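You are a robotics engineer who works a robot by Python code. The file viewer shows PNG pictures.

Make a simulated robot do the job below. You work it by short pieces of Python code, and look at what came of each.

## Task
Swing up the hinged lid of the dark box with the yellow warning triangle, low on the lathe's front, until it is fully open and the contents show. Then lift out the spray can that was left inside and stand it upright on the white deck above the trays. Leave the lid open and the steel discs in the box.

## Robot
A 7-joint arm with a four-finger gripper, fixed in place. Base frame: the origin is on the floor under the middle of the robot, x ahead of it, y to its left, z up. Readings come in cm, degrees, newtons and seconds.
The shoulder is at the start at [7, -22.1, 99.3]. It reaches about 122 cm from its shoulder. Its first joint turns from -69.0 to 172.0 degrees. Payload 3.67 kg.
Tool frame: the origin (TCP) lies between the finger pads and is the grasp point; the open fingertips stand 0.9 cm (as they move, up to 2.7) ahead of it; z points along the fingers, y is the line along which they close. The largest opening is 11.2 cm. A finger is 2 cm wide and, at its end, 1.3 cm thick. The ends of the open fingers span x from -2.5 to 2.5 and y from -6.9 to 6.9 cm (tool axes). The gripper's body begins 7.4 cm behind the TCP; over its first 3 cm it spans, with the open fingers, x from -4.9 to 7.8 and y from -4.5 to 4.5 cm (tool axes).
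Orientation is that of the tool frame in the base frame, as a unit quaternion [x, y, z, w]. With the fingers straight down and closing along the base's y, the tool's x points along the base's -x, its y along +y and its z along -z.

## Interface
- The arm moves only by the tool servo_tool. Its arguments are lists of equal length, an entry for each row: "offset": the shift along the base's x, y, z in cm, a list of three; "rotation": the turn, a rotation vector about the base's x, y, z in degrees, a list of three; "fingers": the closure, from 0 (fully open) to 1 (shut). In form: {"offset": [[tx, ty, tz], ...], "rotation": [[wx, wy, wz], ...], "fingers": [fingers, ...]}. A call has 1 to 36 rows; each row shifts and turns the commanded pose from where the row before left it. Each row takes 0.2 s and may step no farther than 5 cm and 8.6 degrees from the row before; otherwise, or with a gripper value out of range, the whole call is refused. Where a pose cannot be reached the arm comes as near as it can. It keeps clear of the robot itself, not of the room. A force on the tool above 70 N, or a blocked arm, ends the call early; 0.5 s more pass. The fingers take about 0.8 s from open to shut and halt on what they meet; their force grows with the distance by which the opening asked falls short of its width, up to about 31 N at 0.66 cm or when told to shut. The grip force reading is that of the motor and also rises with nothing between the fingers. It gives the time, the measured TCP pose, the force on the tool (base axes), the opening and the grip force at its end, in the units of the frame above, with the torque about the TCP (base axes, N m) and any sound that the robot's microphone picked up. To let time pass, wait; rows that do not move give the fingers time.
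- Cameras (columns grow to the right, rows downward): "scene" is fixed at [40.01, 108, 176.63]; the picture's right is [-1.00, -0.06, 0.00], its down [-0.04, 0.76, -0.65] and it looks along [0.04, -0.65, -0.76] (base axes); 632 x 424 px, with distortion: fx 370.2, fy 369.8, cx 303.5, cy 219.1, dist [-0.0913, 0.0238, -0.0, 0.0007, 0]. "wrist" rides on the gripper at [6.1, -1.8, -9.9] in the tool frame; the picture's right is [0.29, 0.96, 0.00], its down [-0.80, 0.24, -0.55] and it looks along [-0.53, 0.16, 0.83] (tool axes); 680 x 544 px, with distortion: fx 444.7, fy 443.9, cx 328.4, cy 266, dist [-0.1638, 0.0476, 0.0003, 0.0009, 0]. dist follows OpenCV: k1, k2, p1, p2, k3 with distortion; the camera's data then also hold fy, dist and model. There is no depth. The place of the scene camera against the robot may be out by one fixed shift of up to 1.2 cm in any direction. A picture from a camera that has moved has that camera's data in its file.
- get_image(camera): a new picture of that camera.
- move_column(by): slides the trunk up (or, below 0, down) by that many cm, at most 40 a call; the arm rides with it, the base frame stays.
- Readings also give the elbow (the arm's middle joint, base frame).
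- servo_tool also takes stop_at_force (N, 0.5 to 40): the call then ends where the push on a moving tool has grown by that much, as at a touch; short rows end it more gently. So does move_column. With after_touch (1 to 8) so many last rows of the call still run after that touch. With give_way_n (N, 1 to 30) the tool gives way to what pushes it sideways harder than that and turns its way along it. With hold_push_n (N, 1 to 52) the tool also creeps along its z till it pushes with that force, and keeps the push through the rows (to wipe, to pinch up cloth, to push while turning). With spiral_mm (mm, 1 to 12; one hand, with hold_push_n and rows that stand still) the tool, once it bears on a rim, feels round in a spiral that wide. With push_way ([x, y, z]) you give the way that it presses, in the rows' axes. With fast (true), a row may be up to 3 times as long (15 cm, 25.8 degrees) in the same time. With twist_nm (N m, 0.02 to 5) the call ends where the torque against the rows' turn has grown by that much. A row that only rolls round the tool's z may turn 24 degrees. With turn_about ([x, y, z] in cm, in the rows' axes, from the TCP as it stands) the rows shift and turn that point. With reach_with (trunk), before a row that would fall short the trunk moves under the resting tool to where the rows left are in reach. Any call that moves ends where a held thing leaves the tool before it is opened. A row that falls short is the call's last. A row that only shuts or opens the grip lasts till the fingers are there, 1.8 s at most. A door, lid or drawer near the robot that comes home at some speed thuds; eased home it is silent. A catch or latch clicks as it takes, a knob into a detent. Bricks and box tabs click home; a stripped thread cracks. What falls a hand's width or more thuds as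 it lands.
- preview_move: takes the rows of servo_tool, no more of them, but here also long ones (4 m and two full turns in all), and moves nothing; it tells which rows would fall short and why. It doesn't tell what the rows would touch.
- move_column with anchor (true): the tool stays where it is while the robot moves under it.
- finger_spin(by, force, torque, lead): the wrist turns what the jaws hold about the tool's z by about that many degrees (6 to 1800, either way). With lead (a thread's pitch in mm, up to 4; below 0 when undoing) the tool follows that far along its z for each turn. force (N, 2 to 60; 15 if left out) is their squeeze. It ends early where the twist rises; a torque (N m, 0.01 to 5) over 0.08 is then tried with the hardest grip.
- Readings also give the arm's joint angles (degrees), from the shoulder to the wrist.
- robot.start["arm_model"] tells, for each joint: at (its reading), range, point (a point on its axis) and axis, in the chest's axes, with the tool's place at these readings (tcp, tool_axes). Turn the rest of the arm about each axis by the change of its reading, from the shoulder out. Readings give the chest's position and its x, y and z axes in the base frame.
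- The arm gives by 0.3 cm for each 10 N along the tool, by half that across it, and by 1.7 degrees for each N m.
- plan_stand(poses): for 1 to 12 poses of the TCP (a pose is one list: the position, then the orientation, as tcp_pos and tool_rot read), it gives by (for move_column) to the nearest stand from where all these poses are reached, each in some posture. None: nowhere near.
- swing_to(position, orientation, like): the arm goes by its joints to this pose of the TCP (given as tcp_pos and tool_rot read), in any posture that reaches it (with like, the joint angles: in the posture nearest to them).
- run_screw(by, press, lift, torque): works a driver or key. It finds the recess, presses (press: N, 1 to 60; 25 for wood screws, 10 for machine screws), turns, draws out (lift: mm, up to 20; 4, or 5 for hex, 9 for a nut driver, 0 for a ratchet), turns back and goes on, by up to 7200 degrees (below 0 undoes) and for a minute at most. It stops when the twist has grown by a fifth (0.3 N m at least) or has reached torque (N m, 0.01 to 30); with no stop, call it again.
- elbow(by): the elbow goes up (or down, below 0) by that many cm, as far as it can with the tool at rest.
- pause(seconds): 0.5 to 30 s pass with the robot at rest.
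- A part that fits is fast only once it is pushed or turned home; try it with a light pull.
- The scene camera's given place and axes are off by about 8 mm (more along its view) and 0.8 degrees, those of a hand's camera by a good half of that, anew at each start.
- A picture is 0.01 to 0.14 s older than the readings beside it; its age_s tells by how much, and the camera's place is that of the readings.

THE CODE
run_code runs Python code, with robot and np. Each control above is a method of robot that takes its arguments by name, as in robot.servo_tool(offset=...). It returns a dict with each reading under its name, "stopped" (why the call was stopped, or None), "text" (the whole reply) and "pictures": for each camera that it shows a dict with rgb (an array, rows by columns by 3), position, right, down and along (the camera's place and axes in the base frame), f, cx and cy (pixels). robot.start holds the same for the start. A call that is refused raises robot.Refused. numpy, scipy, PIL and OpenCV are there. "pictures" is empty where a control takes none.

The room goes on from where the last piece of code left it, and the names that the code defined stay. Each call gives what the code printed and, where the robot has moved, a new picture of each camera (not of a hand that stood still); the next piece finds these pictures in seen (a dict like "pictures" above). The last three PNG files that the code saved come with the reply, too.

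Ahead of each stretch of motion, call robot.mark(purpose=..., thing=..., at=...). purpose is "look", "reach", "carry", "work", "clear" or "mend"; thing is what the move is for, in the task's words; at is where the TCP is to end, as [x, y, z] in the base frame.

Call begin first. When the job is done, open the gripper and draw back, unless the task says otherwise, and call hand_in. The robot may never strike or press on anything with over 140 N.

Request:
begin()

```text
The code runs in /workdir/runs/start0.
t: 0.0
tcp_pos: [62.07, -62.53, 109.99]
tool_rot: [0.0, 1.0, -0.001, 0.001]
ft_force: [-0.7, 0.4, -0.4]
wrist_torque: [0.02, -0.02, 0.0]
gripper_width: 11.19
finger_force: 0.1
joint angles: [164.5, 15.1, -31.4, 90.4, -4.6, -68.5, -32.6]
elbow: [23.12, -37.41, 146.24]
trunk travel left (down, up): [-44.1, 39.9]
chest position: [0.06, -0.11, 99.22]
chest axes: [[1.0, 0.0004, -0.0001], [-0.0004, 1.0, 0.0005], [0.0001, -0.0005, 1.0]]
at 0 s; pictures: scene, wrist
```

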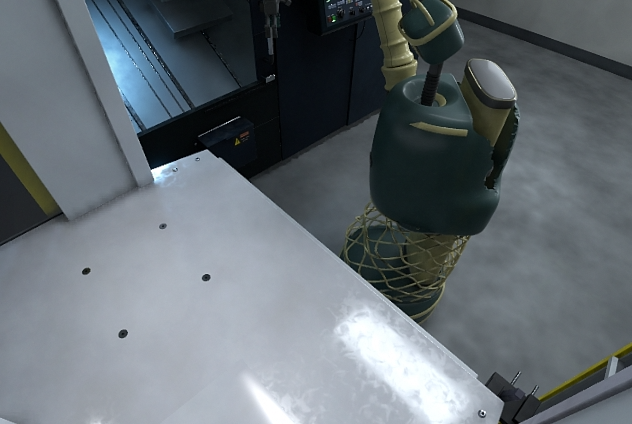

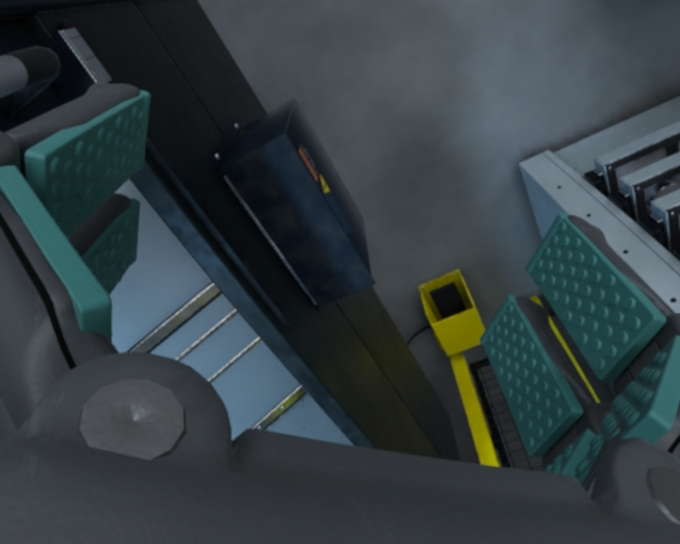

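```python
import numpy as np, cv2
from PIL import Image
s=robot.start
print(s.keys())
for k,v in s.items():
    if k not in('pictures',): print(k,v)
for c,p in s['pictures'].items():
    print(c,{k:v for k,v in p.items() if k!='rgb'})
def crop(p,box,sc,name,gamma=1.0):
    im=p['rgb'][box[1]:box[3],box[0]:box[2]].astype(float)/255
    im=(im**gamma*255).astype(np.uint8)
    im=cv2.resize(im,None,fx=sc,fy=sc,interpolation=cv2.INTER_CUBIC)
    Image.fromarray(im).save(name)
crop(s['pictures']['scene'],(160,70,320,200),6,'a.png',0.55)
crop(s['pictures']['wrist'],(180,70,420,330),4,'b.png',0.6)
```

```text
dict_keys(['stopped', 'text', 't', 'tcp_pos', 'tool_rot', 'ft_force', 'wrist_torque', 'gripper_width', 'finger_force', 'joint angles', 'elbow', 'trunk travel left (down, up)', 'chest position', 'chest axes', 'pictures', 'arm_model'])
stopped None
text t: 0.0
tcp_pos: [62.07, -62.53, 109.99]
tool_rot: [0.0, 1.0, -0.001, 0.001]
ft_force: [-0.7, 0.4, -0.4]
wrist_torque: [0.02, -0.02, 0.0]
gripper_width: 11.19
finger_force: 0.1
joint angles: [164.5, 15.1, -31.4, 90.4, -4.6, -68.5, -32.6]
elbow: [23.12, -37.41, 146.24]
trunk travel left (down, up): [-44.1, 39.9]
chest position: [0.06, -0.11, 99.22]
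chest axes: [[1.0, 0.0004, -0.0001], [-0.0004, 1.0, 0.0005], [0.0001, -0.0005, 1.0]]
t 0.0
tcp_pos [62.07, -62.53, 109.99]
tool_rot [0.0, 1.0, -0.001, 0.001]
ft_force [-0.7, 0.4, -0.4]
wrist_torque [0.02, -0.02, 0.0]
gripper_width 11.19
finger_force 0.1
joint angles [164.5, 15.1, -31.4, 90.4, -4.6, -68.5, -32.6]
elbow [23.12, -37.41, 146.24]
trunk travel left (down, up) [-44.1, 39.9]
chest position [0.06, -0.11, 99.22]
chest axes [[1.0, 0.0004, -0.0001], [-0.0004, 1.0, 0.0005], [0.0001, -0.0005, 1.0]]
arm_model {'at': [164.46, 15.1, -31.36, 90.43, -4.57, -68.48, -32.57], 'range': [[-66.0, 170.0], [-23.0, 147.0], [-147.0, 147.0], [2.0, 144.0], [-164.0, 164.0], [-115.0, 115.0], [-172.0, 172.0]], 'point': [[6.99, -13.57, 0.02], [6.99, -22.1, 0.02], [11.02, -26.15, 14.53], [23.31, -37.46, 47.09], [36.32, -46.11, 44.86], [61.92, -62.45, 32.91], [61.93, -62.45, 27.41]], 'axis': [[0.0, -1.0, 0.0005], [0.9635, -0.0001, -0.2678], [0.2585, -0.26, 0.9303], [0.561, 0.8244, 0.0745], [0.7844, -0.5007, -0.366], [-0.5381, -0.8429, -0.0003], [0.0008, -0.0002, -1.0]], 'slides': [False, False, False, False, False, False, False], 'tcp': [61.94, -62.46, 10.76], 'tool_axes': [[-1.0, -0.0002, -0.0008], [-0.0002, 1.0, -0.0002], [0.0008, -0.0002, -1.0]]}
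scene {'position': array([ 40.01, 108.  , 176.63]), 'right': array([-0.9983, -0.0578,  0.    ]), 'down': array([-0.0439,  0.7585, -0.6502]), 'along': array([ 0.0376, -0.6491, -0.7597]), 'f': 370.2, 'cx': 303.5, 'cy': 219.1, 'fy': 369.8, 'dist': array([-0.0913,  0.0238, -0.    ,  0.0007,  0.    ]), 'model': 'radial', 'age_s': 0.072}
wrist {'position': array([ 55.87, -64.25, 119.81]), 'right': array([-0.2883,  0.9575,  0.0013]), 'down': array([0.7963, 0.239 , 0.5556]), 'along': array([ 0.5318,  0.1613, -0.8314]), 'f': 444.7, 'cx': 328.4, 'cy': 266.0, 'fy': 443.9, 'dist': array([-0.1638,  0.0476,  0.0003,  0.0009,  0.    ]), 'model': 'radial', 'age_s': 0.051}
at 0 s; pictures: a.png, b.png
```

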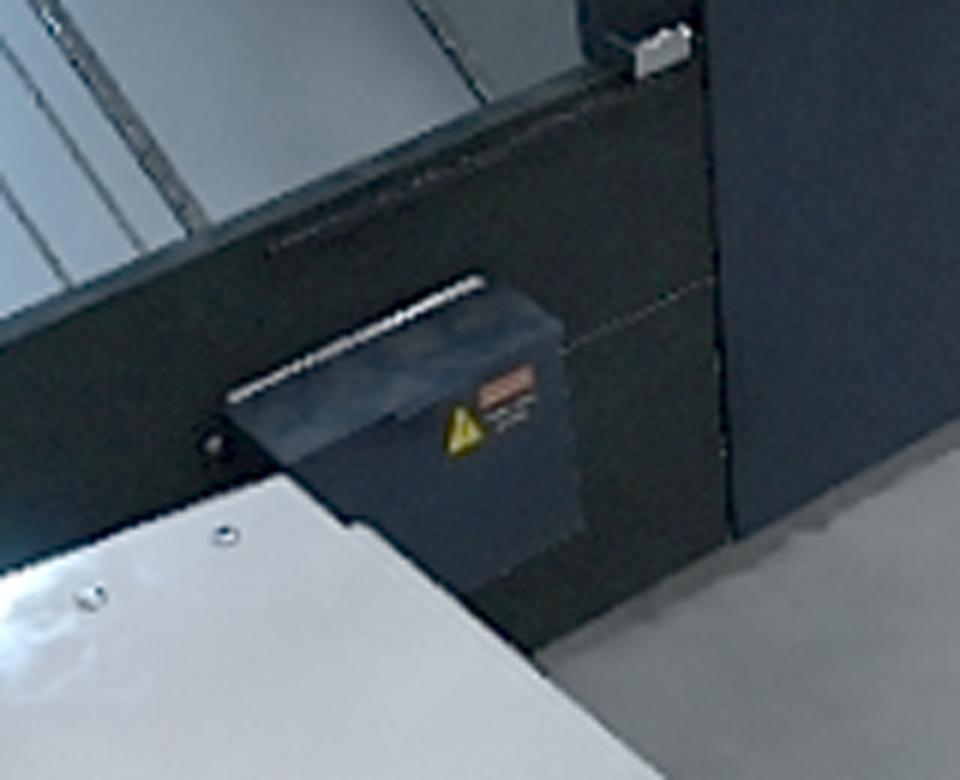

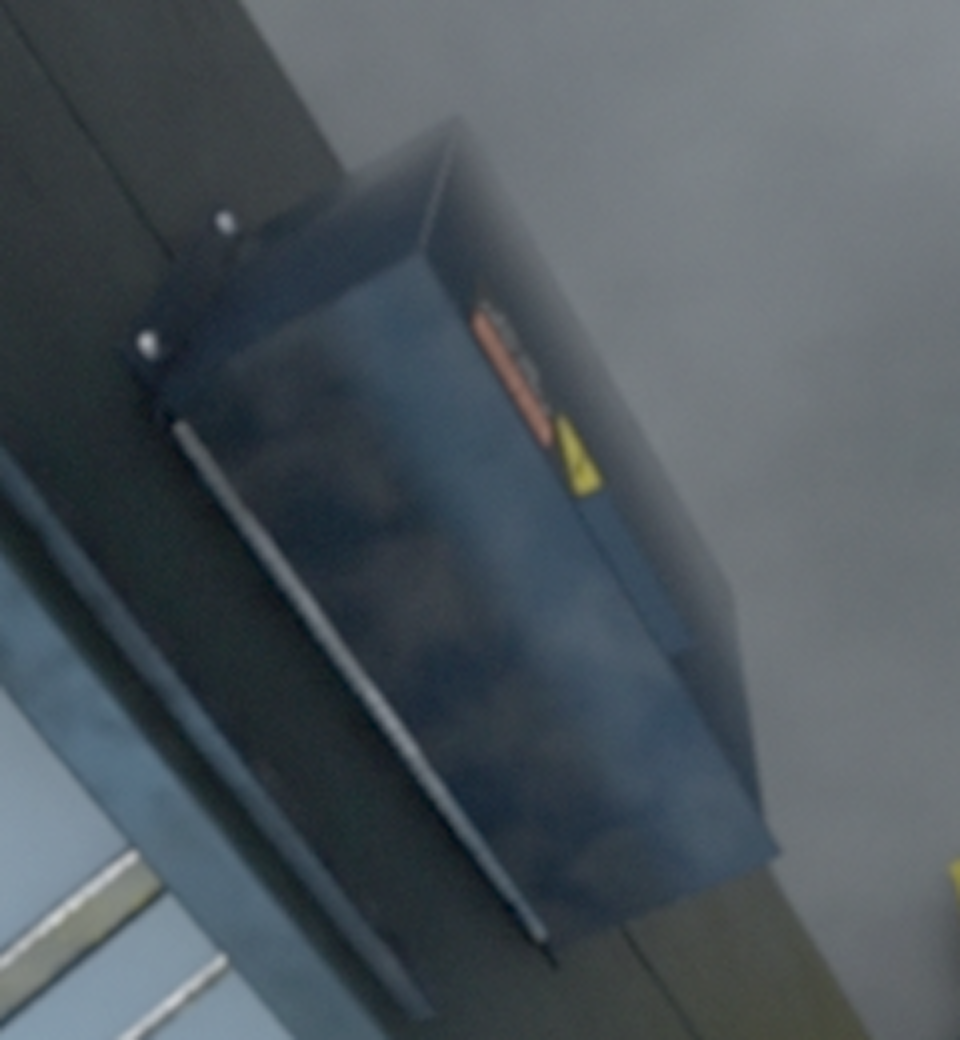

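```python
from scipy.spatial.transform import Rotation as Rot
np.set_printoptions(precision=2,suppress=True)
def K(p): return np.array([[p['f'],0,p['cx']],[0,p.get('fy',p['f']),p['cy']],[0,0,1]])
def ray(p,uv):
    n=cv2.undistortPointsIter(np.array([[uv]],float),K(p),np.array(p['dist'],float),None,None,(cv2.TERM_CRITERIA_COUNT|cv2.TERM_CRITERIA_EPS,100,1e-9))[0,0]
    d=n[0]*np.array(p['right'])+n[1]*np.array(p['down'])+np.array(p['along'])
    return np.array(p['position'],float),d/np.linalg.norm(d)
def proj(p,P):
    P=np.atleast_2d(np.array(P,float))-p['position']
    C=np.stack([P@p['right'],P@p['down'],P@p['along']],1)
    return cv2.projectPoints(C,np.zeros(3),np.zeros(3),K(p),np.array(p['dist'],float))[0][:,0]
def tri(*obs):
    A=np.zeros((3,3));b=np.zeros(3);rs=[]
    for p,uv in obs:
        o,d=ray(p,uv);M=np.eye(3)-np.outer(d,d);A+=M;b+=M@o;rs.append((o,M))
    X=np.linalg.solve(A,b)
    return X,[round(float(np.linalg.norm(M@(X-o))),2) for o,M in rs]
def onz(p,uv,z):
    o,d=ray(p,uv);return o+d*(z-o[2])/d[2]
S0=s['pictures']['scene'];W0=s['pictures']['wrist']
def cs(u,v,box=(160,70),sc=6): return ((u+.5)/sc-.5+box[0],(v+.5)/sc-.5+box[1])
def cw(u,v): return cs(u,v,(180,70),4)
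for n,a,b in [('hingeR',(484,281),(178,424)),('hingeL',(230,400),(545,942)),('frontR',(562,325),(422,252)),('frontL',(287,465),(780,852)),('tri',(463,405),(580,497)),('botR',(584,525),(458,118)),('tabL',(400,421),(695,645))]:
    print(n,tri((S0,cs(*a)),(W0,cw(*b))))
crop(S0,(0,0,632,424),2,'a.png',0.6)
crop(W0,(400,60,680,400),3,'b.png',0.7)
```

```text
hingeR (array([ 86.63, -72.38,  54.14]), [0.49, 0.49])
hingeL (array([106.46, -51.42,  55.2 ]), [0.16, 0.16])
frontR (array([ 77.41, -64.68,  54.68]), [0.88, 0.88])
frontL (array([ 98.92, -42.59,  54.9 ]), [0.39, 0.39])
tri (array([ 86.06, -55.84,  51.9 ]), [0.38, 0.38])
botR (array([ 77.76, -64.8 ,  30.47]), [0.71, 0.71])
tabL (array([ 90.17, -49.61,  54.59]), [0.52, 0.52])
at 0 s; pictures: a.png, b.png
```

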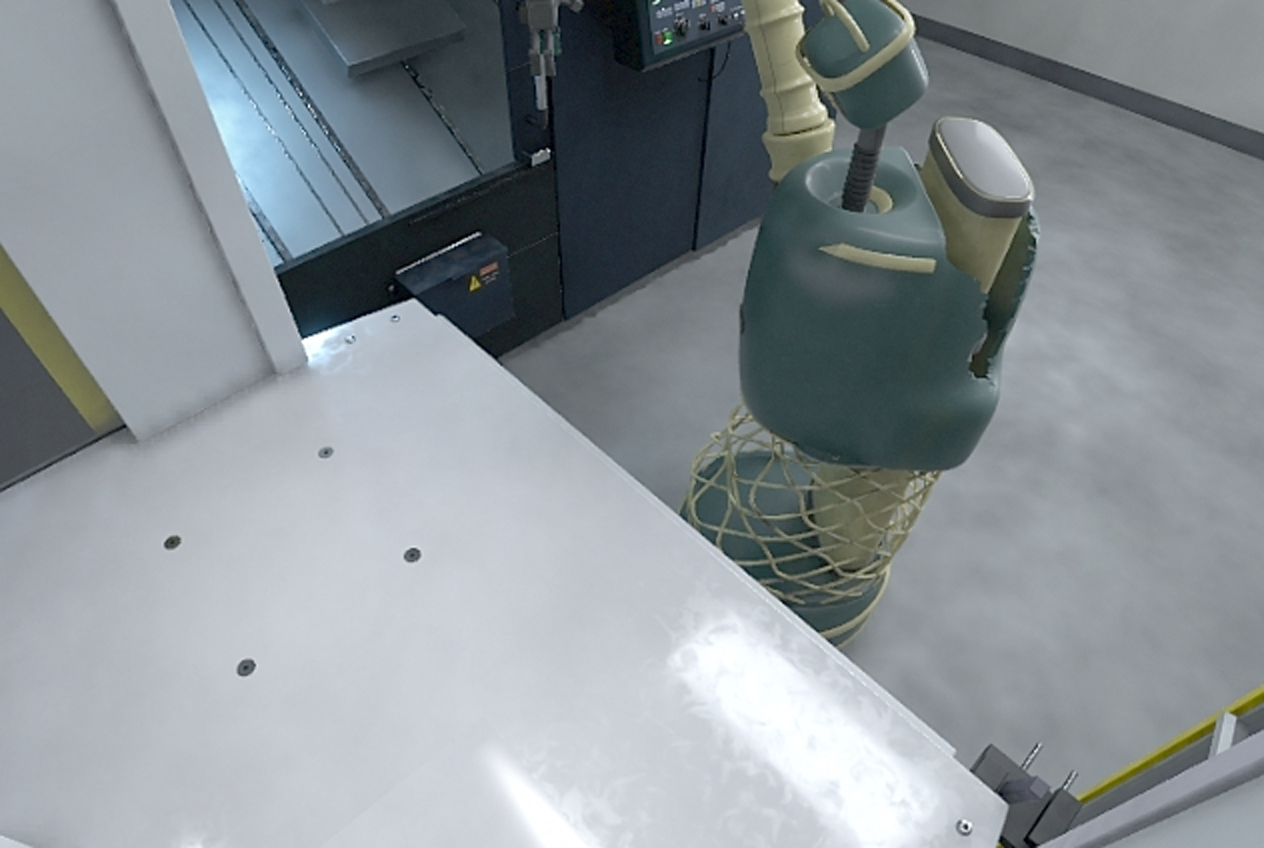

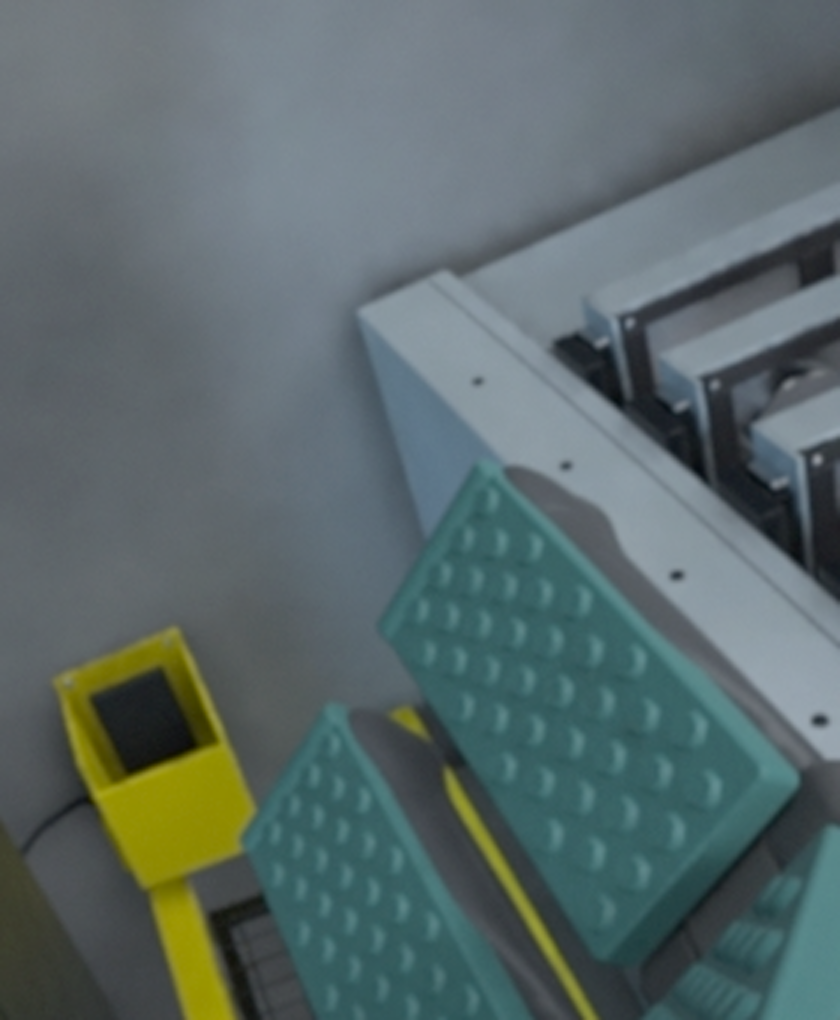

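```python
c0=onz(W0,cs(358,314,(400,60),3),0);print('cab floor corner',c0)
c1=onz(W0,cs(445,268,(400,60),3),0);print(c1)
print(onz(W0,cs(465,275,(400,60),3),0),onz(W0,cs(838,110,(400,60),3),0), onz(W0,cs(422,540,(400,60),3),0))
for z in (80,90,95,100,105,110,120):
    print(z,[onz(S0,uv,z)[:2] for uv in [(207,149.5),(220,157),(477,374),(153,183),(68,221),(502,403)]])
# floor line of lathe
print(onz(W0,(198,0),0),onz(W0,(265,112),0),onz(W0,(375,290),0),onz(W0,(455,440),0))
print(onz(S0,(250,178),0),onz(S0,(283,159),0),onz(S0,(347,125),0))
crop(W0,(0,0,340,272),3,'a.png',0.5)
crop(S0,(230,0,390,110),6,'b.png',0.55)
```

```text
cab floor corner [82.46  1.77  0.  ]
[75.44  7.82  0.  ]
[75.38 10.14  0.  ] [48.3  37.48  0.  ] [102.97  21.64   0.  ]
80 [array([ 86.92, -10.19]), array([80.46, -5.68]), array([-3.16, 75.68]), array([103.21,  10.63]), array([128.21,  31.16]), array([-7.95, 82.77])]
90 [array([82.06,  2.04]), array([76.27,  6.09]), array([ 1.31, 79.03]), array([96.67, 20.71]), array([119.08,  39.11]), array([-2.99, 85.38])]
95 [array([79.64,  8.16]), array([74.18, 11.97]), array([ 3.54, 80.7 ]), array([93.4 , 25.75]), array([114.52,  43.09]), array([-0.51, 86.68])]
100 [array([77.21, 14.27]), array([72.09, 17.85]), array([ 5.78, 82.37]), array([90.13, 30.79]), array([109.96,  47.06]), array([ 1.98, 87.99])]
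105 [array([74.78, 20.39]), array([69.99, 23.73]), array([ 8.01, 84.04]), array([86.86, 35.82]), array([105.39,  51.04]), array([ 4.46, 89.3 ])]
110 [array([72.36, 26.5 ]), array([67.9 , 29.62]), array([10.24, 85.72]), array([83.59, 40.86]), array([100.83,  55.01]), array([ 6.94, 90.6 ])]
120 [array([67.5 , 38.74]), array([63.71, 41.38]), array([14.71, 89.06]), array([77.05, 50.94]), array([91.7 , 62.97]), array([11.9 , 93.21])]
[ 66.76 -94.09   0.  ] [ 89.75 -71.65   0.  ] [137.32 -23.16   0.  ] [208.59  43.06   0.  ]
[ 88.14 -78.42   0.  ] [ 67.09 -99.91   0.  ] [  19.4  -145.23    0.  ]
at 0 s; pictures: a.png, b.png
```

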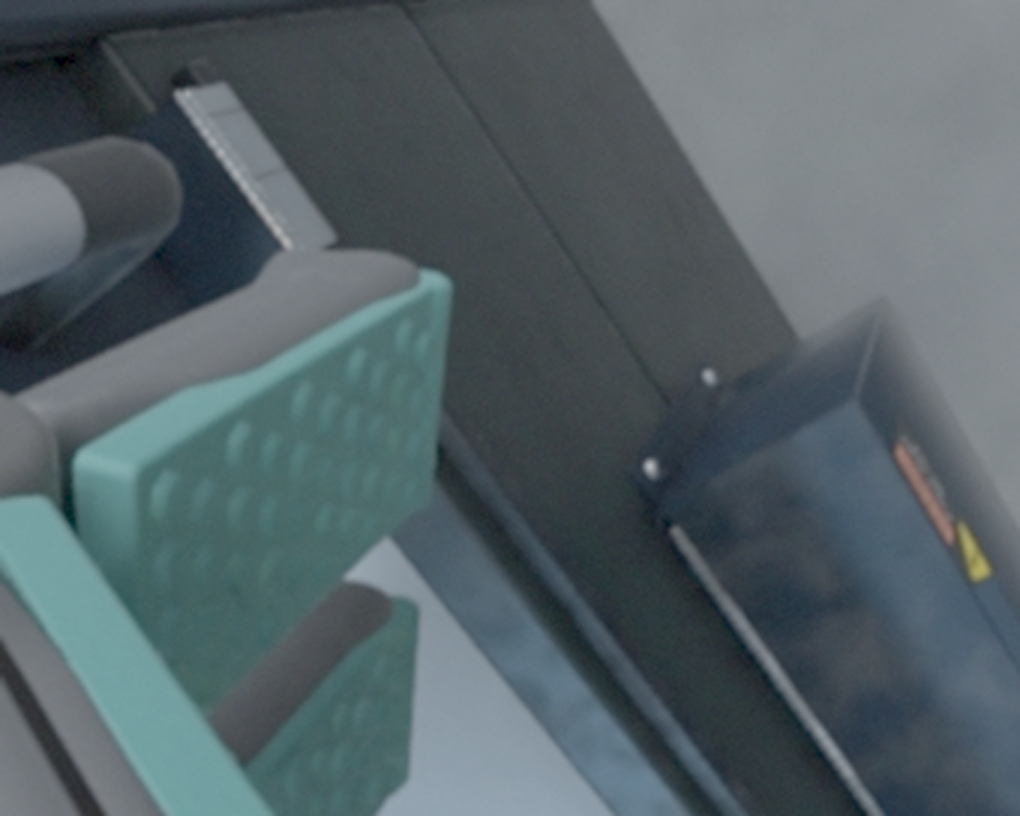

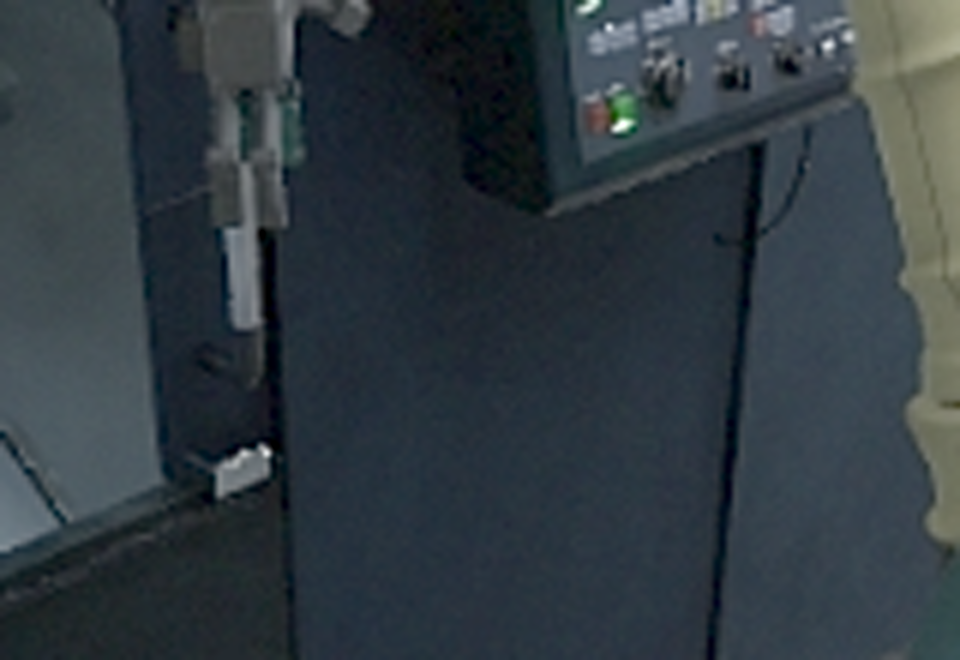

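```python
print('rail end',tri((S0,cs(272,248)),(W0,cw(432,1015))))
pts={n:onz(W0,cw(*b),54.7) for n,b in [('hR',(178,424)),('hL',(545,942)),('fR',(422,252)),('fL',(780,852)),('tabLo',(695,645)),('tabLi',(673,657)),('tabRo',(600,490)),('tabRi',(577,500))]}
for n,v in pts.items(): print(n,v)
u=pts['hL']-pts['hR']+pts['fL']-pts['fR'];u/=np.linalg.norm(u);nn=np.cross([0,0,1],u);ez=np.array([0,0,1.])
H=(pts['hL']+pts['hR'])/2
print(u,nn,H,np.degrees(np.arctan2(u[1],u[0])))
def tob(P): d=np.array(P)-H; return np.array([d@u,d@nn,P[2]])
def frb(a,b,z): P=H+a*u+b*nn; P[2]=z; return P
for n,v in pts.items(): print(n,tob(v))
print('rail',tob(tri((S0,cs(272,248)),(W0,cw(432,1015)))[0]))
print('floorline',tob(onz(W0,(265,112),0)),tob(onz(W0,(375,290),0)))
print('tcp',tob(s['tcp_pos']),'shoulder',tob([7,-22.1,99.3]),'cab',tob(c0))
def onn(p,uv,b):
    o,d=ray(p,uv);return o+d*(b-(o-H)@nn)/(d@nn)
print('wall top',tob(onn(W0,(360,445),-2)),tob(onn(W0,(220,255),-2)),tob(onn(S0,cs(300,205),-2)))
print('handle',tri((S0,cs(245,328,(230,0),6)),(W0,cs(55,210,(0,0),3))))
R0=Rot.from_quat(s['tool_rot']);T0=np.array(s['tcp_pos'])
im=W0['rgb'].copy()
for x in (2.5,.5,-.5,-2.5):
    for y in(5.6,-5.6):
        q=proj(W0,T0+R0.apply([x,y,.9]))[0];cv2.circle(im,(int(q[0]),int(q[1])),3,(255,0,0),-1)
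Image.fromarray(im).save('a.png')
def tilt(a):
    a=np.radians(a);z=-nn*np.cos(a)-ez*np.sin(a);x=nn*np.sin(a)-ez*np.cos(a)
    return Rot.from_matrix(np.stack([x,np.cross(z,x),z],1))
for a in (30,40,50):
    R=tilt(a);P=frb(0,25,54)
    print(a,np.degrees((R*R0.inv()).as_rotvec()))
    print(robot.preview_move(offset=[list(P-T0),list(-8*nn),list(-13*nn+12*ez)],rotation=[list(np.degrees((R*R0.inv()).as_rotvec())),[0,0,0],[0,0,0]],fingers=[1,1,1])['text'])
```

```text
rail end (array([101.55, -57.09,  67.58]), [0.12, 0.12])
hR [ 85.83 -72.26  54.7 ]
hL [106.65 -51.32  54.7 ]
fR [ 76.48 -64.68  54.7 ]
fL [ 98.58 -42.56  54.7 ]
tabLo [ 89.53 -49.66  54.7 ]
tabLi [ 90.34 -50.36  54.7 ]
tabRo [ 83.9  -55.52  54.7 ]
tabRi [ 84.58 -56.27  54.7 ]
[0.71 0.71 0.  ] [-0.71  0.71  0.  ] [ 96.24 -61.79  54.7 ] 45.09693153666103
hR [-14.76  -0.02  54.7 ]
hL [14.76  0.02 54.7 ]
fR [-15.99  11.96  54.7 ]
fL [15.27 11.92 54.7 ]
tabLo [ 3.85 13.32 54.7 ]
tabLi [ 3.93 12.25 54.7 ]
tabRo [-4.27 13.17 54.7 ]
tabRi [-4.32 12.16 54.7 ]
rail [ 7.07 -0.44 67.58]
floorline [-11.57  -2.36   0.  ] [56.36 -1.82  0.  ]
tcp [-24.65  23.68 109.99] shoulder [-34.88  91.23  99.3 ] cab [35.3  54.63  0.  ]
wall top [35.63 -2.   71.96] [-8.47 -2.   67.85] [ 2.92 -2.   69.51]
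handle (array([ 68.36, -86.77,  84.81]), [0.98, 0.98])
30 [-23.32 -56.71 -40.6 ]
every row is in reach
40 [-19.42 -47.28 -41.92]
every row is in reach
50 [-15.51 -37.83 -43.  ]
every row is in reach
at 0 s; pictures: scene, wrist, a.png
```

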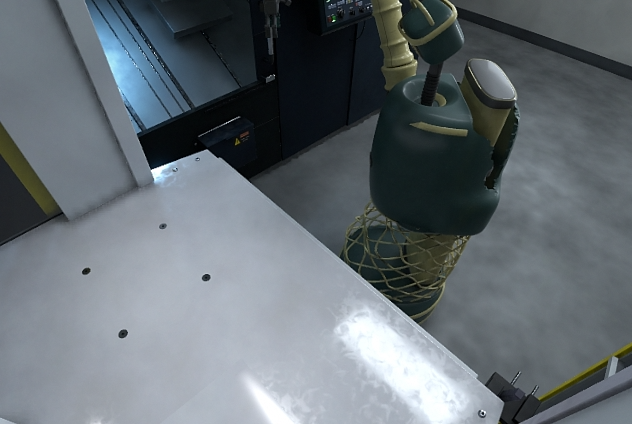

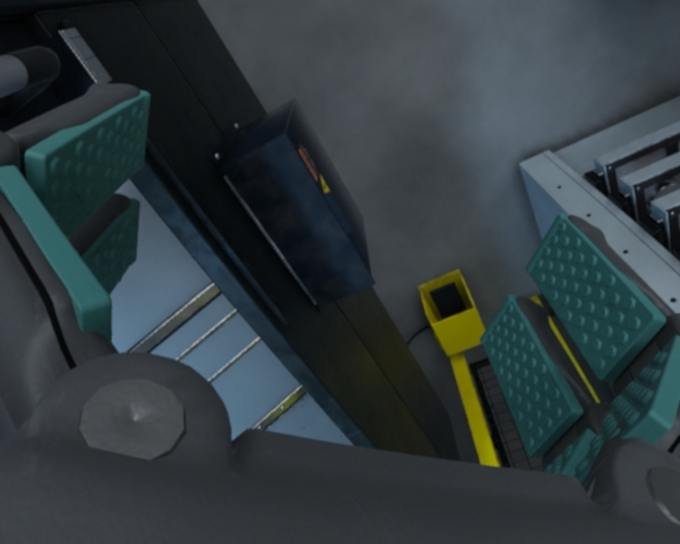

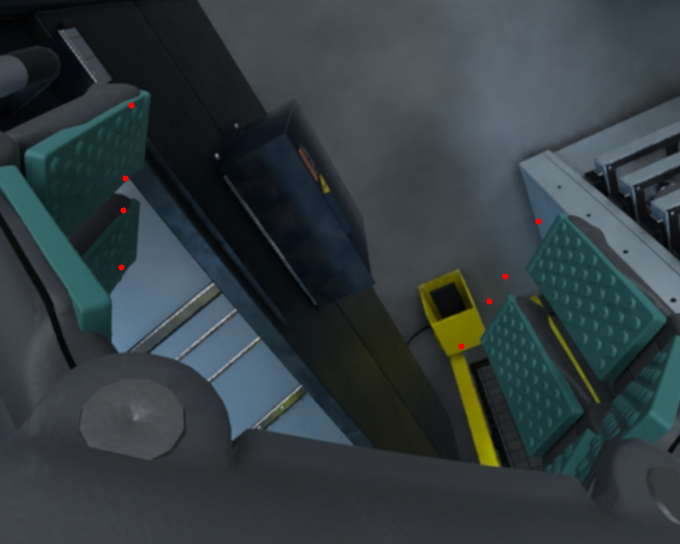

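```python
cmd={'P':T0.copy(),'R':R0,'f':0.0}
def rows_from(poses,fs):
    P,R=cmd['P'],cmd['R'];off=[];rot=[]
    for p,r in poses:
        off.append([float(x) for x in p-P]);rot.append([float(x) for x in np.degrees((r*R.inv()).as_rotvec())]);P,R=p,r
    return dict(offset=off,rotation=rot,fingers=[float(np.clip(f,0,1)) for f in fs])
def ease(n,k=3):
    w=np.array([min(1,(i+1)/(k+.0),(n-i)/(k+.0)) for i in range(n)]);return np.cumsum(w)/w.sum()
def path(P1,R1=None,f=None,via=None,step=4.5,rstep=7.5,nmin=2,k=3):
    P0,Ra=cmd['P'],cmd['R'];R1=Ra if R1 is None else R1;f=cmd['f'] if f is None else f
    rv=(R1*Ra.inv()).as_rotvec()
    C=np.array([P0]+list(via or [])+[P1],float)
    from scipy.special import comb
    tt=np.linspace(0,1,400);m=len(C)-1
    B=sum(comb(m,i)*(tt**i*(1-tt)**(m-i))[:,None]*C[i] for i in range(m+1))
    L=np.r_[0,np.cumsum(np.linalg.norm(np.diff(B,axis=0),axis=1))]+tt*1e-6
    n=nmin
    while True:
        e=ease(n,k);d=np.diff(np.r_[0,e]).max()
        if d*L[-1]<=step and d*np.degrees(np.linalg.norm(rv))<=rstep:break
        n+=1
    poses=[(np.array([np.interp(t*L[-1],L,B[:,j]) for j in range(3)]),Rot.from_rotvec(rv*t)*Ra) for t in e]
    return poses,[cmd['f']+(f-cmd['f'])*t for t in e]
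def run(poses,fs,**kw):
    global last
    r=robot.servo_tool(**rows_from(poses,fs),**kw);last=r
    if r['stopped']:
        cmd.update(P=np.array(r['tcp_pos']),R=Rot.from_quat(r['tool_rot']),f=fs[-1])
    else: cmd.update(P=poses[-1][0].copy(),R=poses[-1][1],f=fs[-1])
    print(r['text']);print('box frame',tob(r['tcp_pos']),'cmd err',np.array(r['tcp_pos'])-poses[-1][0],np.degrees((Rot.from_quat(r['tool_rot'])*poses[-1][1].inv()).as_rotvec()))
    return r
P=frb(-1,25,57)
robot.mark(purpose='reach',thing='tab of the hinged lid of the dark box',at=[float(x) for x in P])
r=run(*path(P,tilt(40),0))
W1=robot.get_image(camera='wrist')['pictures']['wrist'];r1=r
crop(W1,(0,0,680,544),2,'a.png',0.55)
```

```text
t: 3.5
tcp_pos: [77.77, -44.72, 56.87]
tool_rot: [0.347, 0.838, -0.16, 0.39]
ft_force: [0.5, 0.4, -0.4]
wrist_torque: [0.0, -0.04, 0.02]
gripper_width: 11.19
finger_force: 0.0
joint angles: [113.8, -1.3, -13.2, 106.2, 36.4, 35.7, 7.2]
elbow: [55.93, -21.85, 117.24]
joints allow a turn about the tool's z of: [240.0, -80.0]
trunk travel left (down, up): [-44.1, 39.9]
chest position: [-0.07, -0.06, 99.4]
chest axes: [[1.0, -0.0001, -0.0001], [0.0001, 1.0, 0.0002], [0.0001, -0.0002, 1.0]]
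box frame [-0.95 25.14 56.87] cmd err [-0.06  0.13 -0.13] [ 0.2   0.   -0.02]
at 4 s; pictures: scene, wrist, a.png
```

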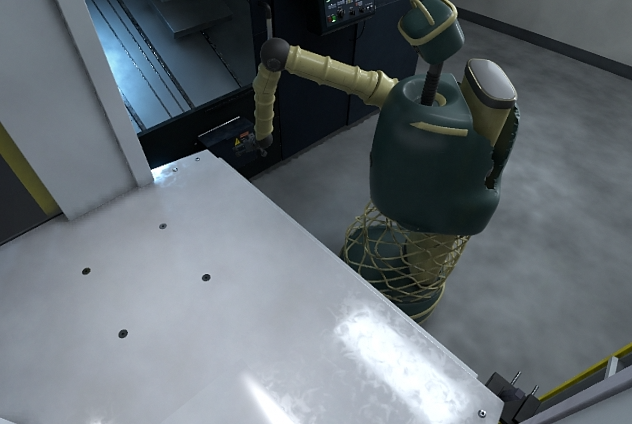

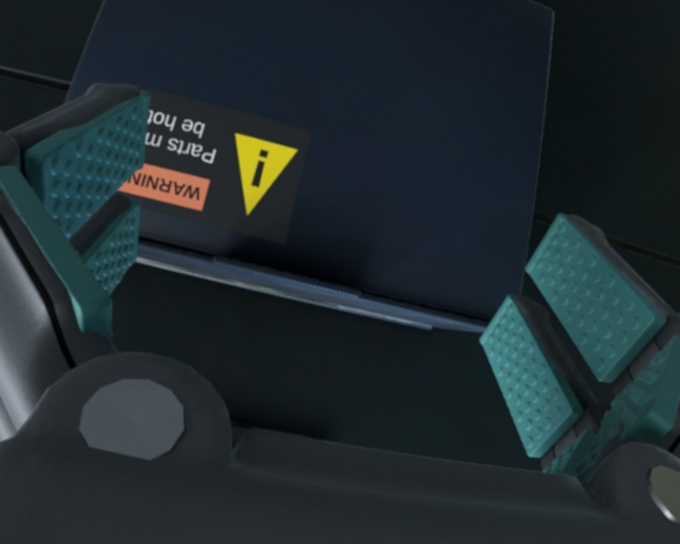

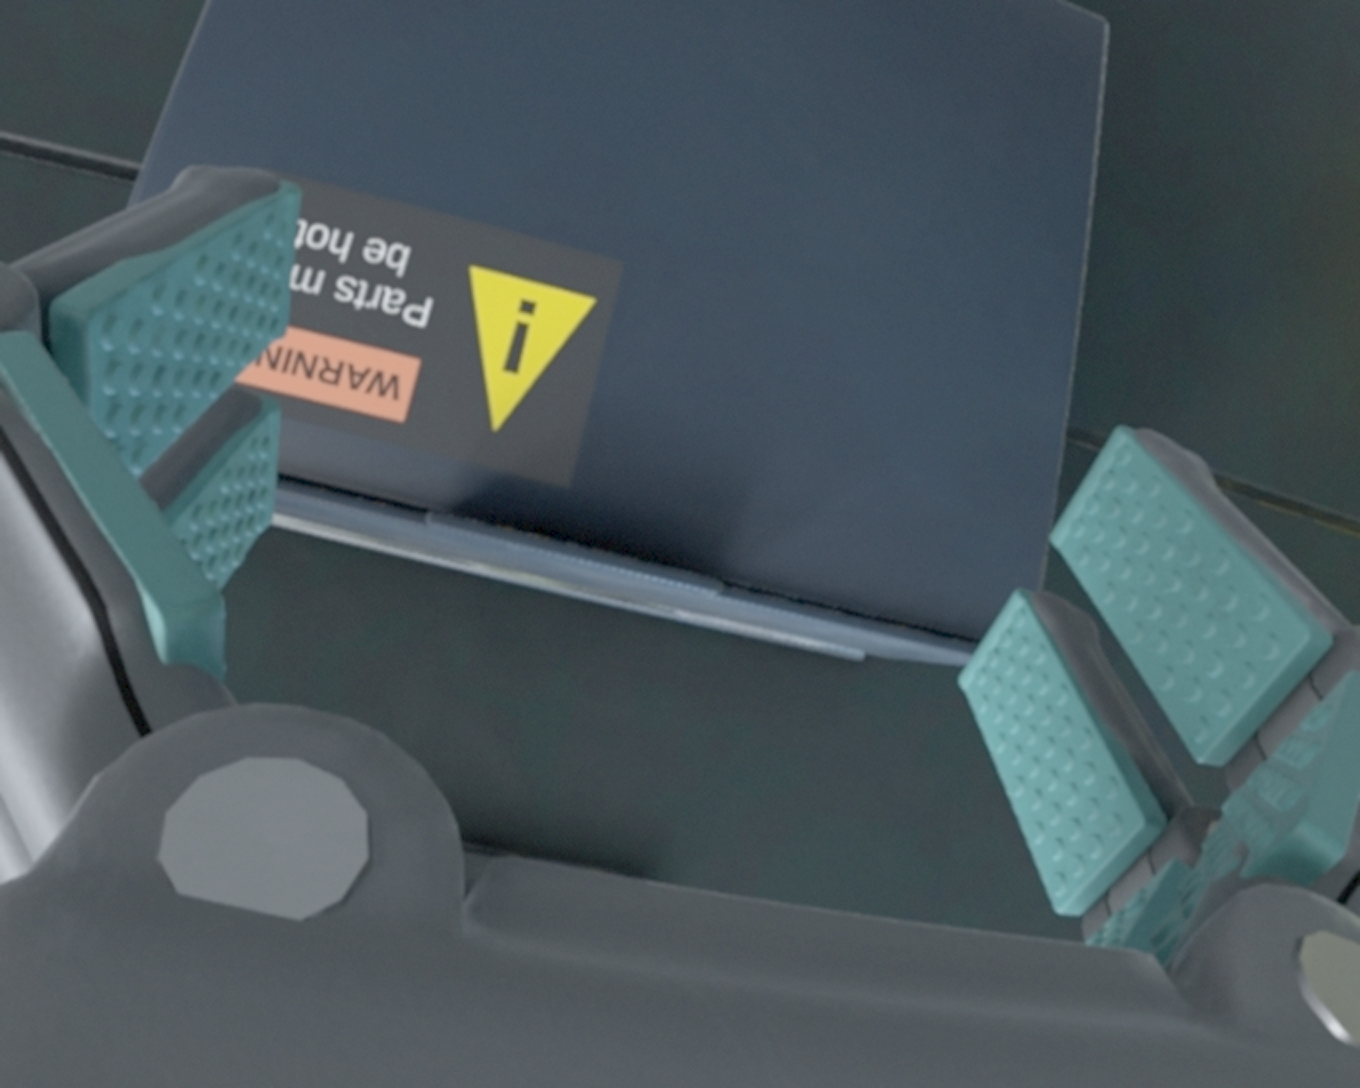

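```python
crop(W1,(190,120,450,345),5,'a.png',0.5)
crop(W0,(280,90,390,300),6,'b.png',0.6)
crop(W0,(200,110,330,320),6,'c.png',0.5)
```

```text
at 4 s; pictures: a.png, b.png, c.png
```

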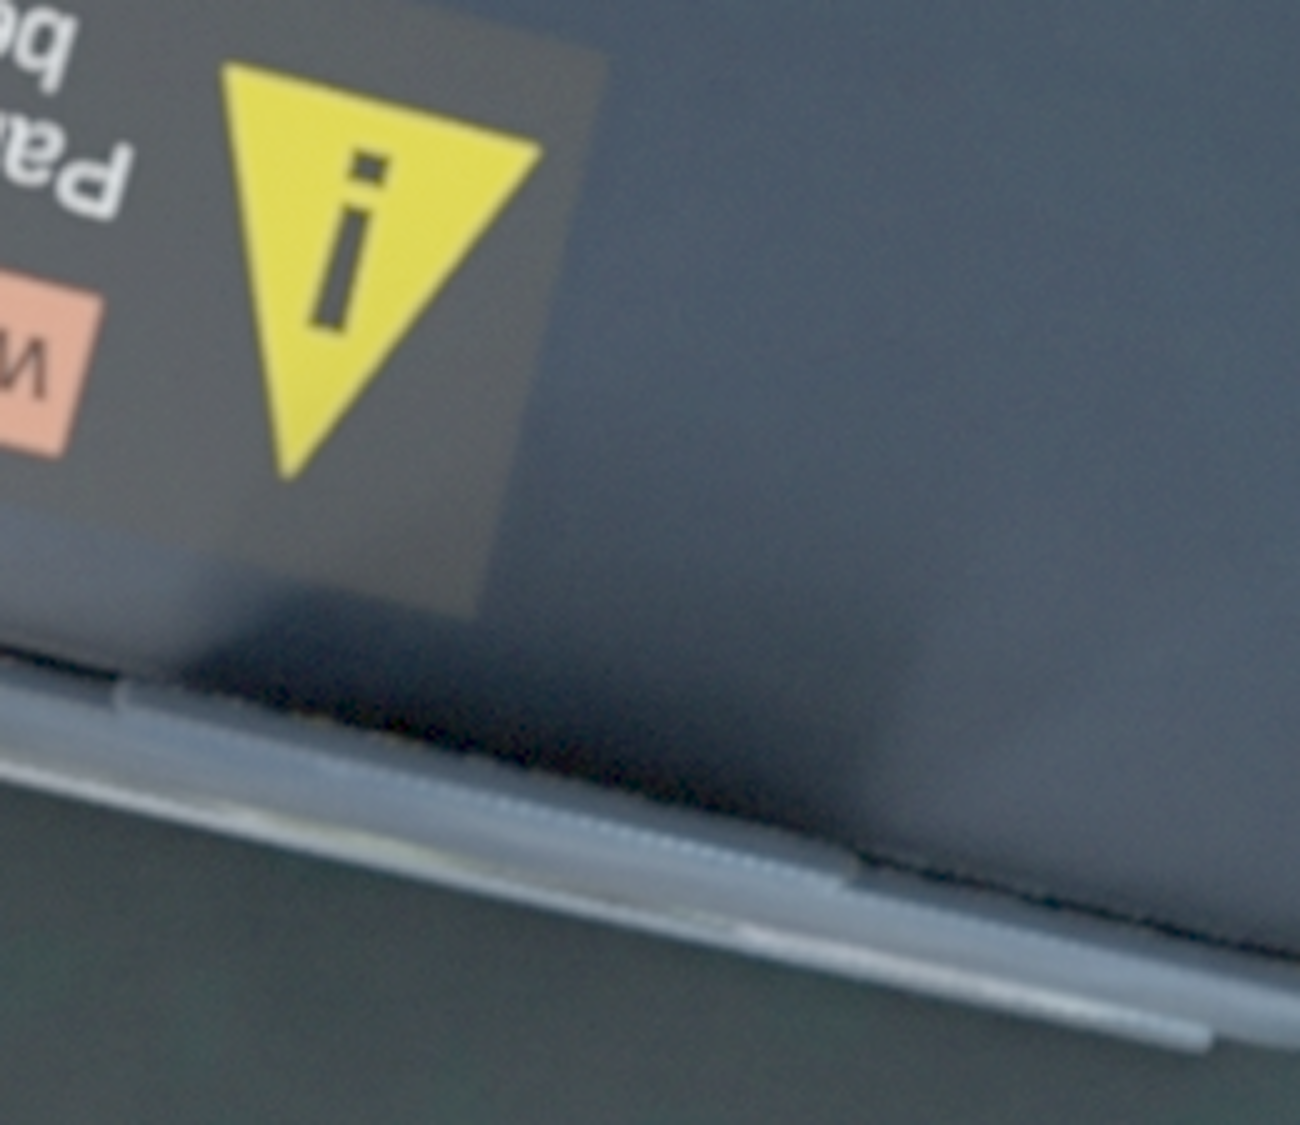

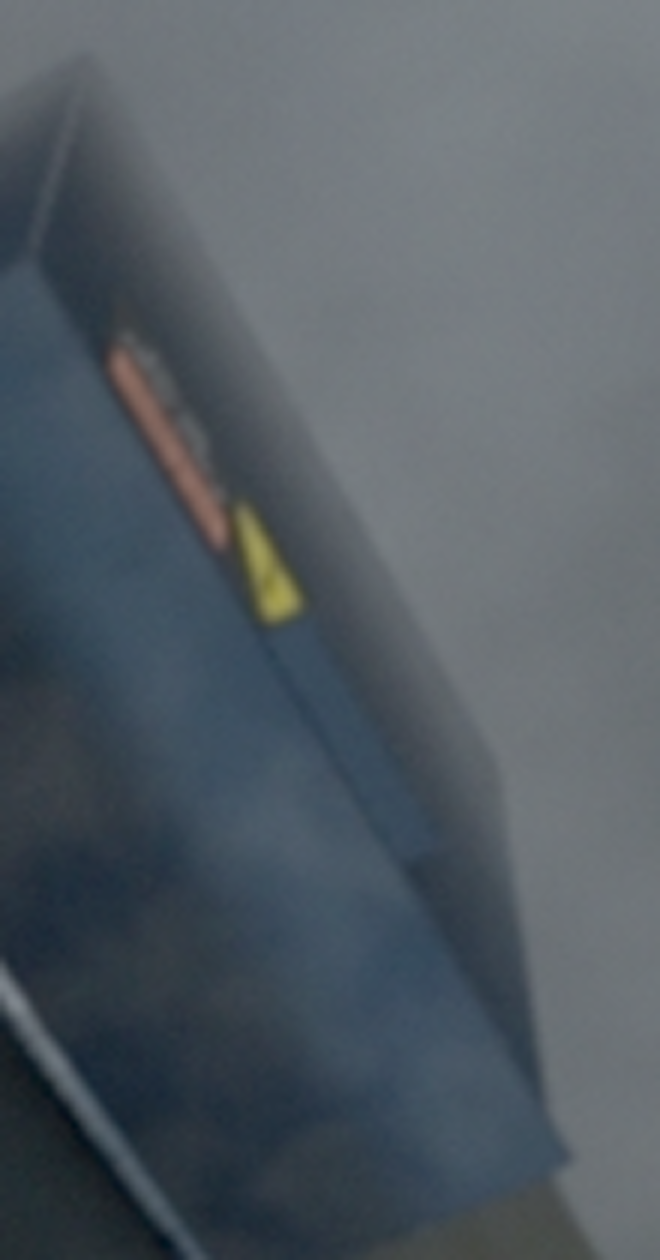

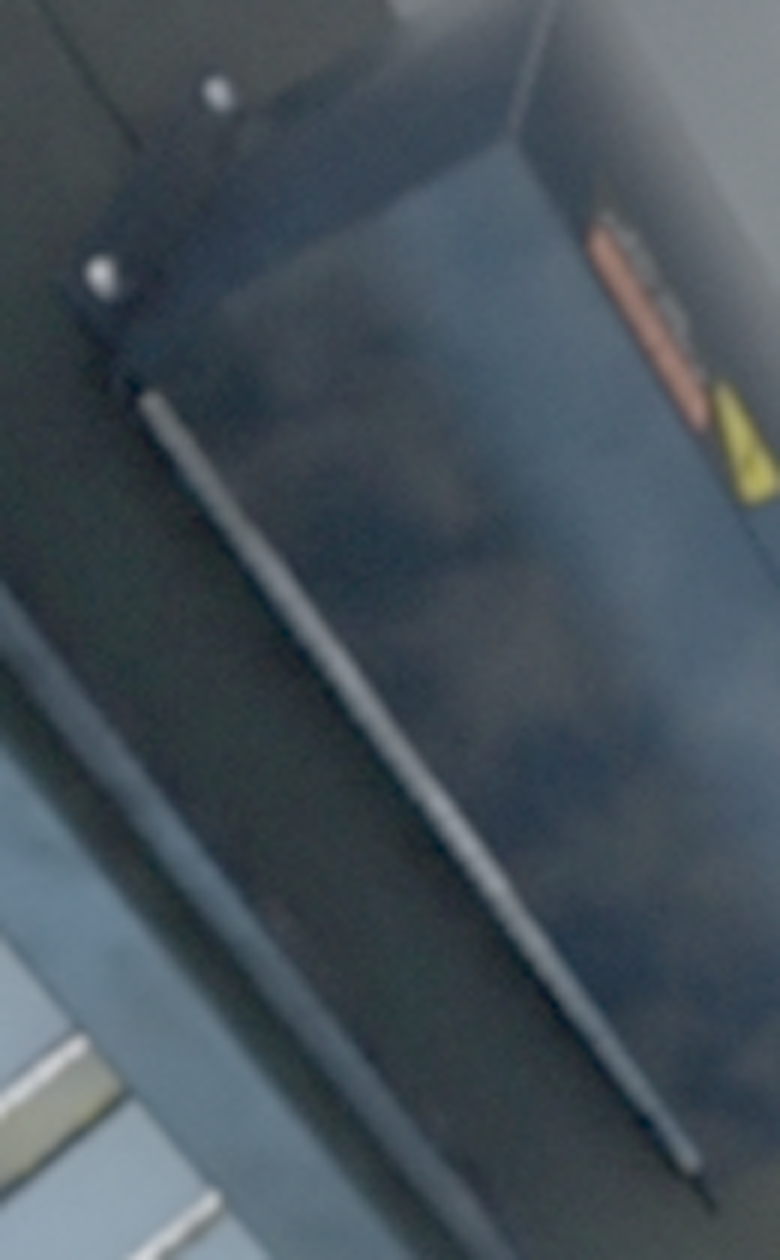

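```python
from scipy.optimize import least_squares
def c1_(a,b): return cs(a,b,(190,120),5)
def c0b(a,b): return cs(a,b,(280,90),6)
def c0c(a,b): return cs(a,b,(200,110),6)
def h2(a,b): return cs(a,b,(0,0),2)
views={'W0':W0,'W1':W1,'S0':S0}
tracks={'tabL':{'W0':c0b(443,843),'W1':c1_(850,882)},
'hingeL':{'W0':c0c(695,1170),'W1':c1_(1210,1040),'S0':cs(230,400)},
'hingeR':{'W0':c0c(147,395),'S0':cs(484,281)},
'triA':{'W0':c0b(240,497),'W1':c1_(222,62),'S0':cs(483,441)},
'botL':{'W0':c0b(500,770),'W1':h2(1108,20)},
'warnT':{'W0':c0b(222,553),'W1':c1_(60,460)},
'botR':{'W0':c0b(88,50),'S0':cs(584,525)},
'frontR':{'W0':c0c(510,142),'S0':cs(562,325)},
'frontL':{'W0':c0b(575,1160),'S0':cs(287,465)}}
fing=[((2.5,-5.6,.9),h2(300,186)),((.5,-5.6,.9),h2(287,335)),((-.5,-5.6,.9),h2(279,400)),((-2.5,-5.6,.9),h2(272,522)),
((2.5,5.6,.9),h2(1119,427)),((.5,5.6,.9),h2(1051,540)),((-.5,5.6,.9),h2(1018,590)),((-2.5,5.6,.9),h2(958,682))]
def adj(p,x):
    M=np.stack([p['right'],p['down'],p['along']],1);q=dict(p)
    q['position']=np.array(p['position'])+M@x[:3];M2=M@Rot.from_rotvec(np.radians(x[3:6])).as_matrix()
    q['right'],q['down'],q['along']=M2.T;return q
def BA(usef=True):
    names=list(tracks)
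    X0=np.array([tri(*[(views[v],uv) for v,uv in tracks[n].items()])[0] for n in names])
    def res(x):
        V={k:adj(p,x[:6] if k[0]=='W' else x[6:12]) for k,p in views.items()}
        o=[x[:3]/.3,x[3:6]/.35,x[6:9]/.7,x[9:12]/.6,x[12:15]/np.array([.1,.1,.15])]
        for i,n in enumerate(names):
            for v,uv in tracks[n].items(): o.append((proj(V[v],x[15+3*i:18+3*i])[0]-uv)/(1.2 if v[0]=='W' else .7))
        if usef:
            for t,uv in fing:
                t=np.array(t)+[x[12]*(np.sign(t[0]) if abs(t[0])>1 else -np.sign(t[0])),x[13]*np.sign(t[1]),x[14]]
                o.append((proj(V['W1'],np.array(r1['tcp_pos'])+Rot.from_quat(r1['tool_rot']).apply(t))[0]-uv)/2)
        return np.concatenate(o)
    so=least_squares(res,np.r_[np.zeros(15),X0.ravel()])
    print('cost',so.cost,'wrist',so.x[:6],'scene',so.x[6:12],'fing',so.x[12:15])
    for i,n in enumerate(names): print(n,tob(X0[i]),tob(so.x[15+3*i:18+3*i]))
    return so
so=BA(False);so=BA(True);print(so.fun[-16:]*2)
xw,xs=so.x[:6],so.x[6:12]
```

```text
cost 1.7552309642684258 wrist [-0.09  0.07  0.01 -0.12 -0.06  0.13] scene [ 0.16 -0.14 -0.1   0.44  0.38  0.22] fing [ 0. -0. -0.]
tabL [ 2.82 13.82 56.69] [ 2.88 13.6  56.86]
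hingeL [13.99  0.27 56.1 ] [12.96  0.72 57.1 ]
hingeR [-14.3   -0.67  54.13] [-15.24   0.69  56.91]
triA [-5.2  11.61 48.04] [-5.92 12.03 49.25]
botL [13.56 12.03 32.45] [13.68 11.72 32.39]
warnT [-6.48 12.04 54.06] [-6.49 11.87 54.2 ]
botR [-15.28  11.02  30.43] [-16.17  11.86  33.18]
frontR [-15.33  11.21  54.66] [-16.33  12.15  57.1 ]
frontL [15.54 11.78 55.  ] [14.01 12.25 56.96]
cost 3.121987749224777 wrist [-0.34  0.14  0.23 -0.02 -0.11  0.09] scene [ 0.17 -0.17 -0.05  0.5   0.39  0.2 ] fing [ 0.01  0.03 -0.03]
tabL [ 2.82 13.82 56.69] [ 2.65 13.34 56.92]
hingeL [13.99  0.27 56.1 ] [12.7   0.48 57.13]
hingeR [-14.3   -0.67  54.13] [-15.41   0.51  57.06]
triA [-5.2  11.61 48.04] [-6.15 11.77 49.32]
botL [13.56 12.03 32.45] [13.44 11.44 32.42]
warnT [-6.48 12.04 54.06] [-6.71 11.61 54.27]
botR [-15.28  11.02  30.43] [-16.37  11.59  33.28]
frontR [-15.33  11.21  54.66] [-16.49  11.91  57.22]
frontL [15.54 11.78 55.  ] [13.76 11.97 56.94]
[ 0.19 -0.14 -0.79  0.63  0.52  0.77  0.01 -1.04  0.29 -0.18 -0.76  0.12
 -0.07  0.05  0.18 -0.18]
at 4 s; pictures: none, as the robot has not moved
```

```python
UC=-1.35;tipc=np.array([-2.5,0,2.7]);R40=tilt(40)
P=frb(UC,12.25,54.9)-R40.apply(tipc)
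robot.mark(purpose='reach',thing='tab of the hinged lid of the dark box',at=[float(x) for x in P])
poses,fs=path(P,R40,1,via=[frb(UC,16,54.9)-R40.apply(tipc)],step=2.0)
fs=[min(1,(i+1)/4) for i in range(len(poses))]
r2=run(poses,fs)
W2=robot.get_image(camera='wrist')['pictures']['wrist']
def overlay(p,pts,name='a.png',g=.55,sc=2):
    im=((p['rgb']/255.)**g*255).astype(np.uint8);im=cv2.resize(im,None,fx=sc,fy=sc,interpolation=cv2.INTER_CUBIC)
    for q in (proj(p,pts) if len(pts) else []): cv2.circle(im,(int((q[0]+.5)*sc),int((q[1]+.5)*sc)),3,(255,0,0),-1)
    Image.fromarray(im).save(name)
def tw(r,t): return np.array(r['tcp_pos'])+Rot.from_quat(r['tool_rot']).apply(t)
overlay(adj(W2,xw),[frb(2.65,13.34,56.92),frb(-5.35,13.34,56.92),frb(-6.15,11.77,49.32),frb(-6.71,11.61,54.27),tw(r2,[2.5,0,2.7]),tw(r2,[-2.5,0,2.7])])
```

```text
t: 5.4
tcp_pos: [83.82, -51.52, 54.61]
tool_rot: [0.344, 0.839, -0.159, 0.39]
ft_force: [-0.6, 0.4, -0.6]
wrist_torque: [-0.02, -0.03, 0.01]
gripper_width: 0.02
finger_force: 25.3
joint angles: [108.8, 3.2, -16.3, 93.8, 35.0, 28.9, 4.2]
elbow: [57.2, -26.18, 112.65]
joints allow a turn about the tool's z of: [240.0, -140.0]
trunk travel left (down, up): [-44.1, 39.9]
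chest position: [-0.07, -0.06, 99.4]
chest axes: [[1.0, 0.0, -0.0001], [0.0, 1.0, 0.0003], [0.0001, -0.0003, 1.0]]
box frame [-1.49 16.05 54.61] cmd err [-0.19 -0.01 -0.11] [0.18 0.06 0.36]
at 5 s; pictures: scene, wrist, a.png
```

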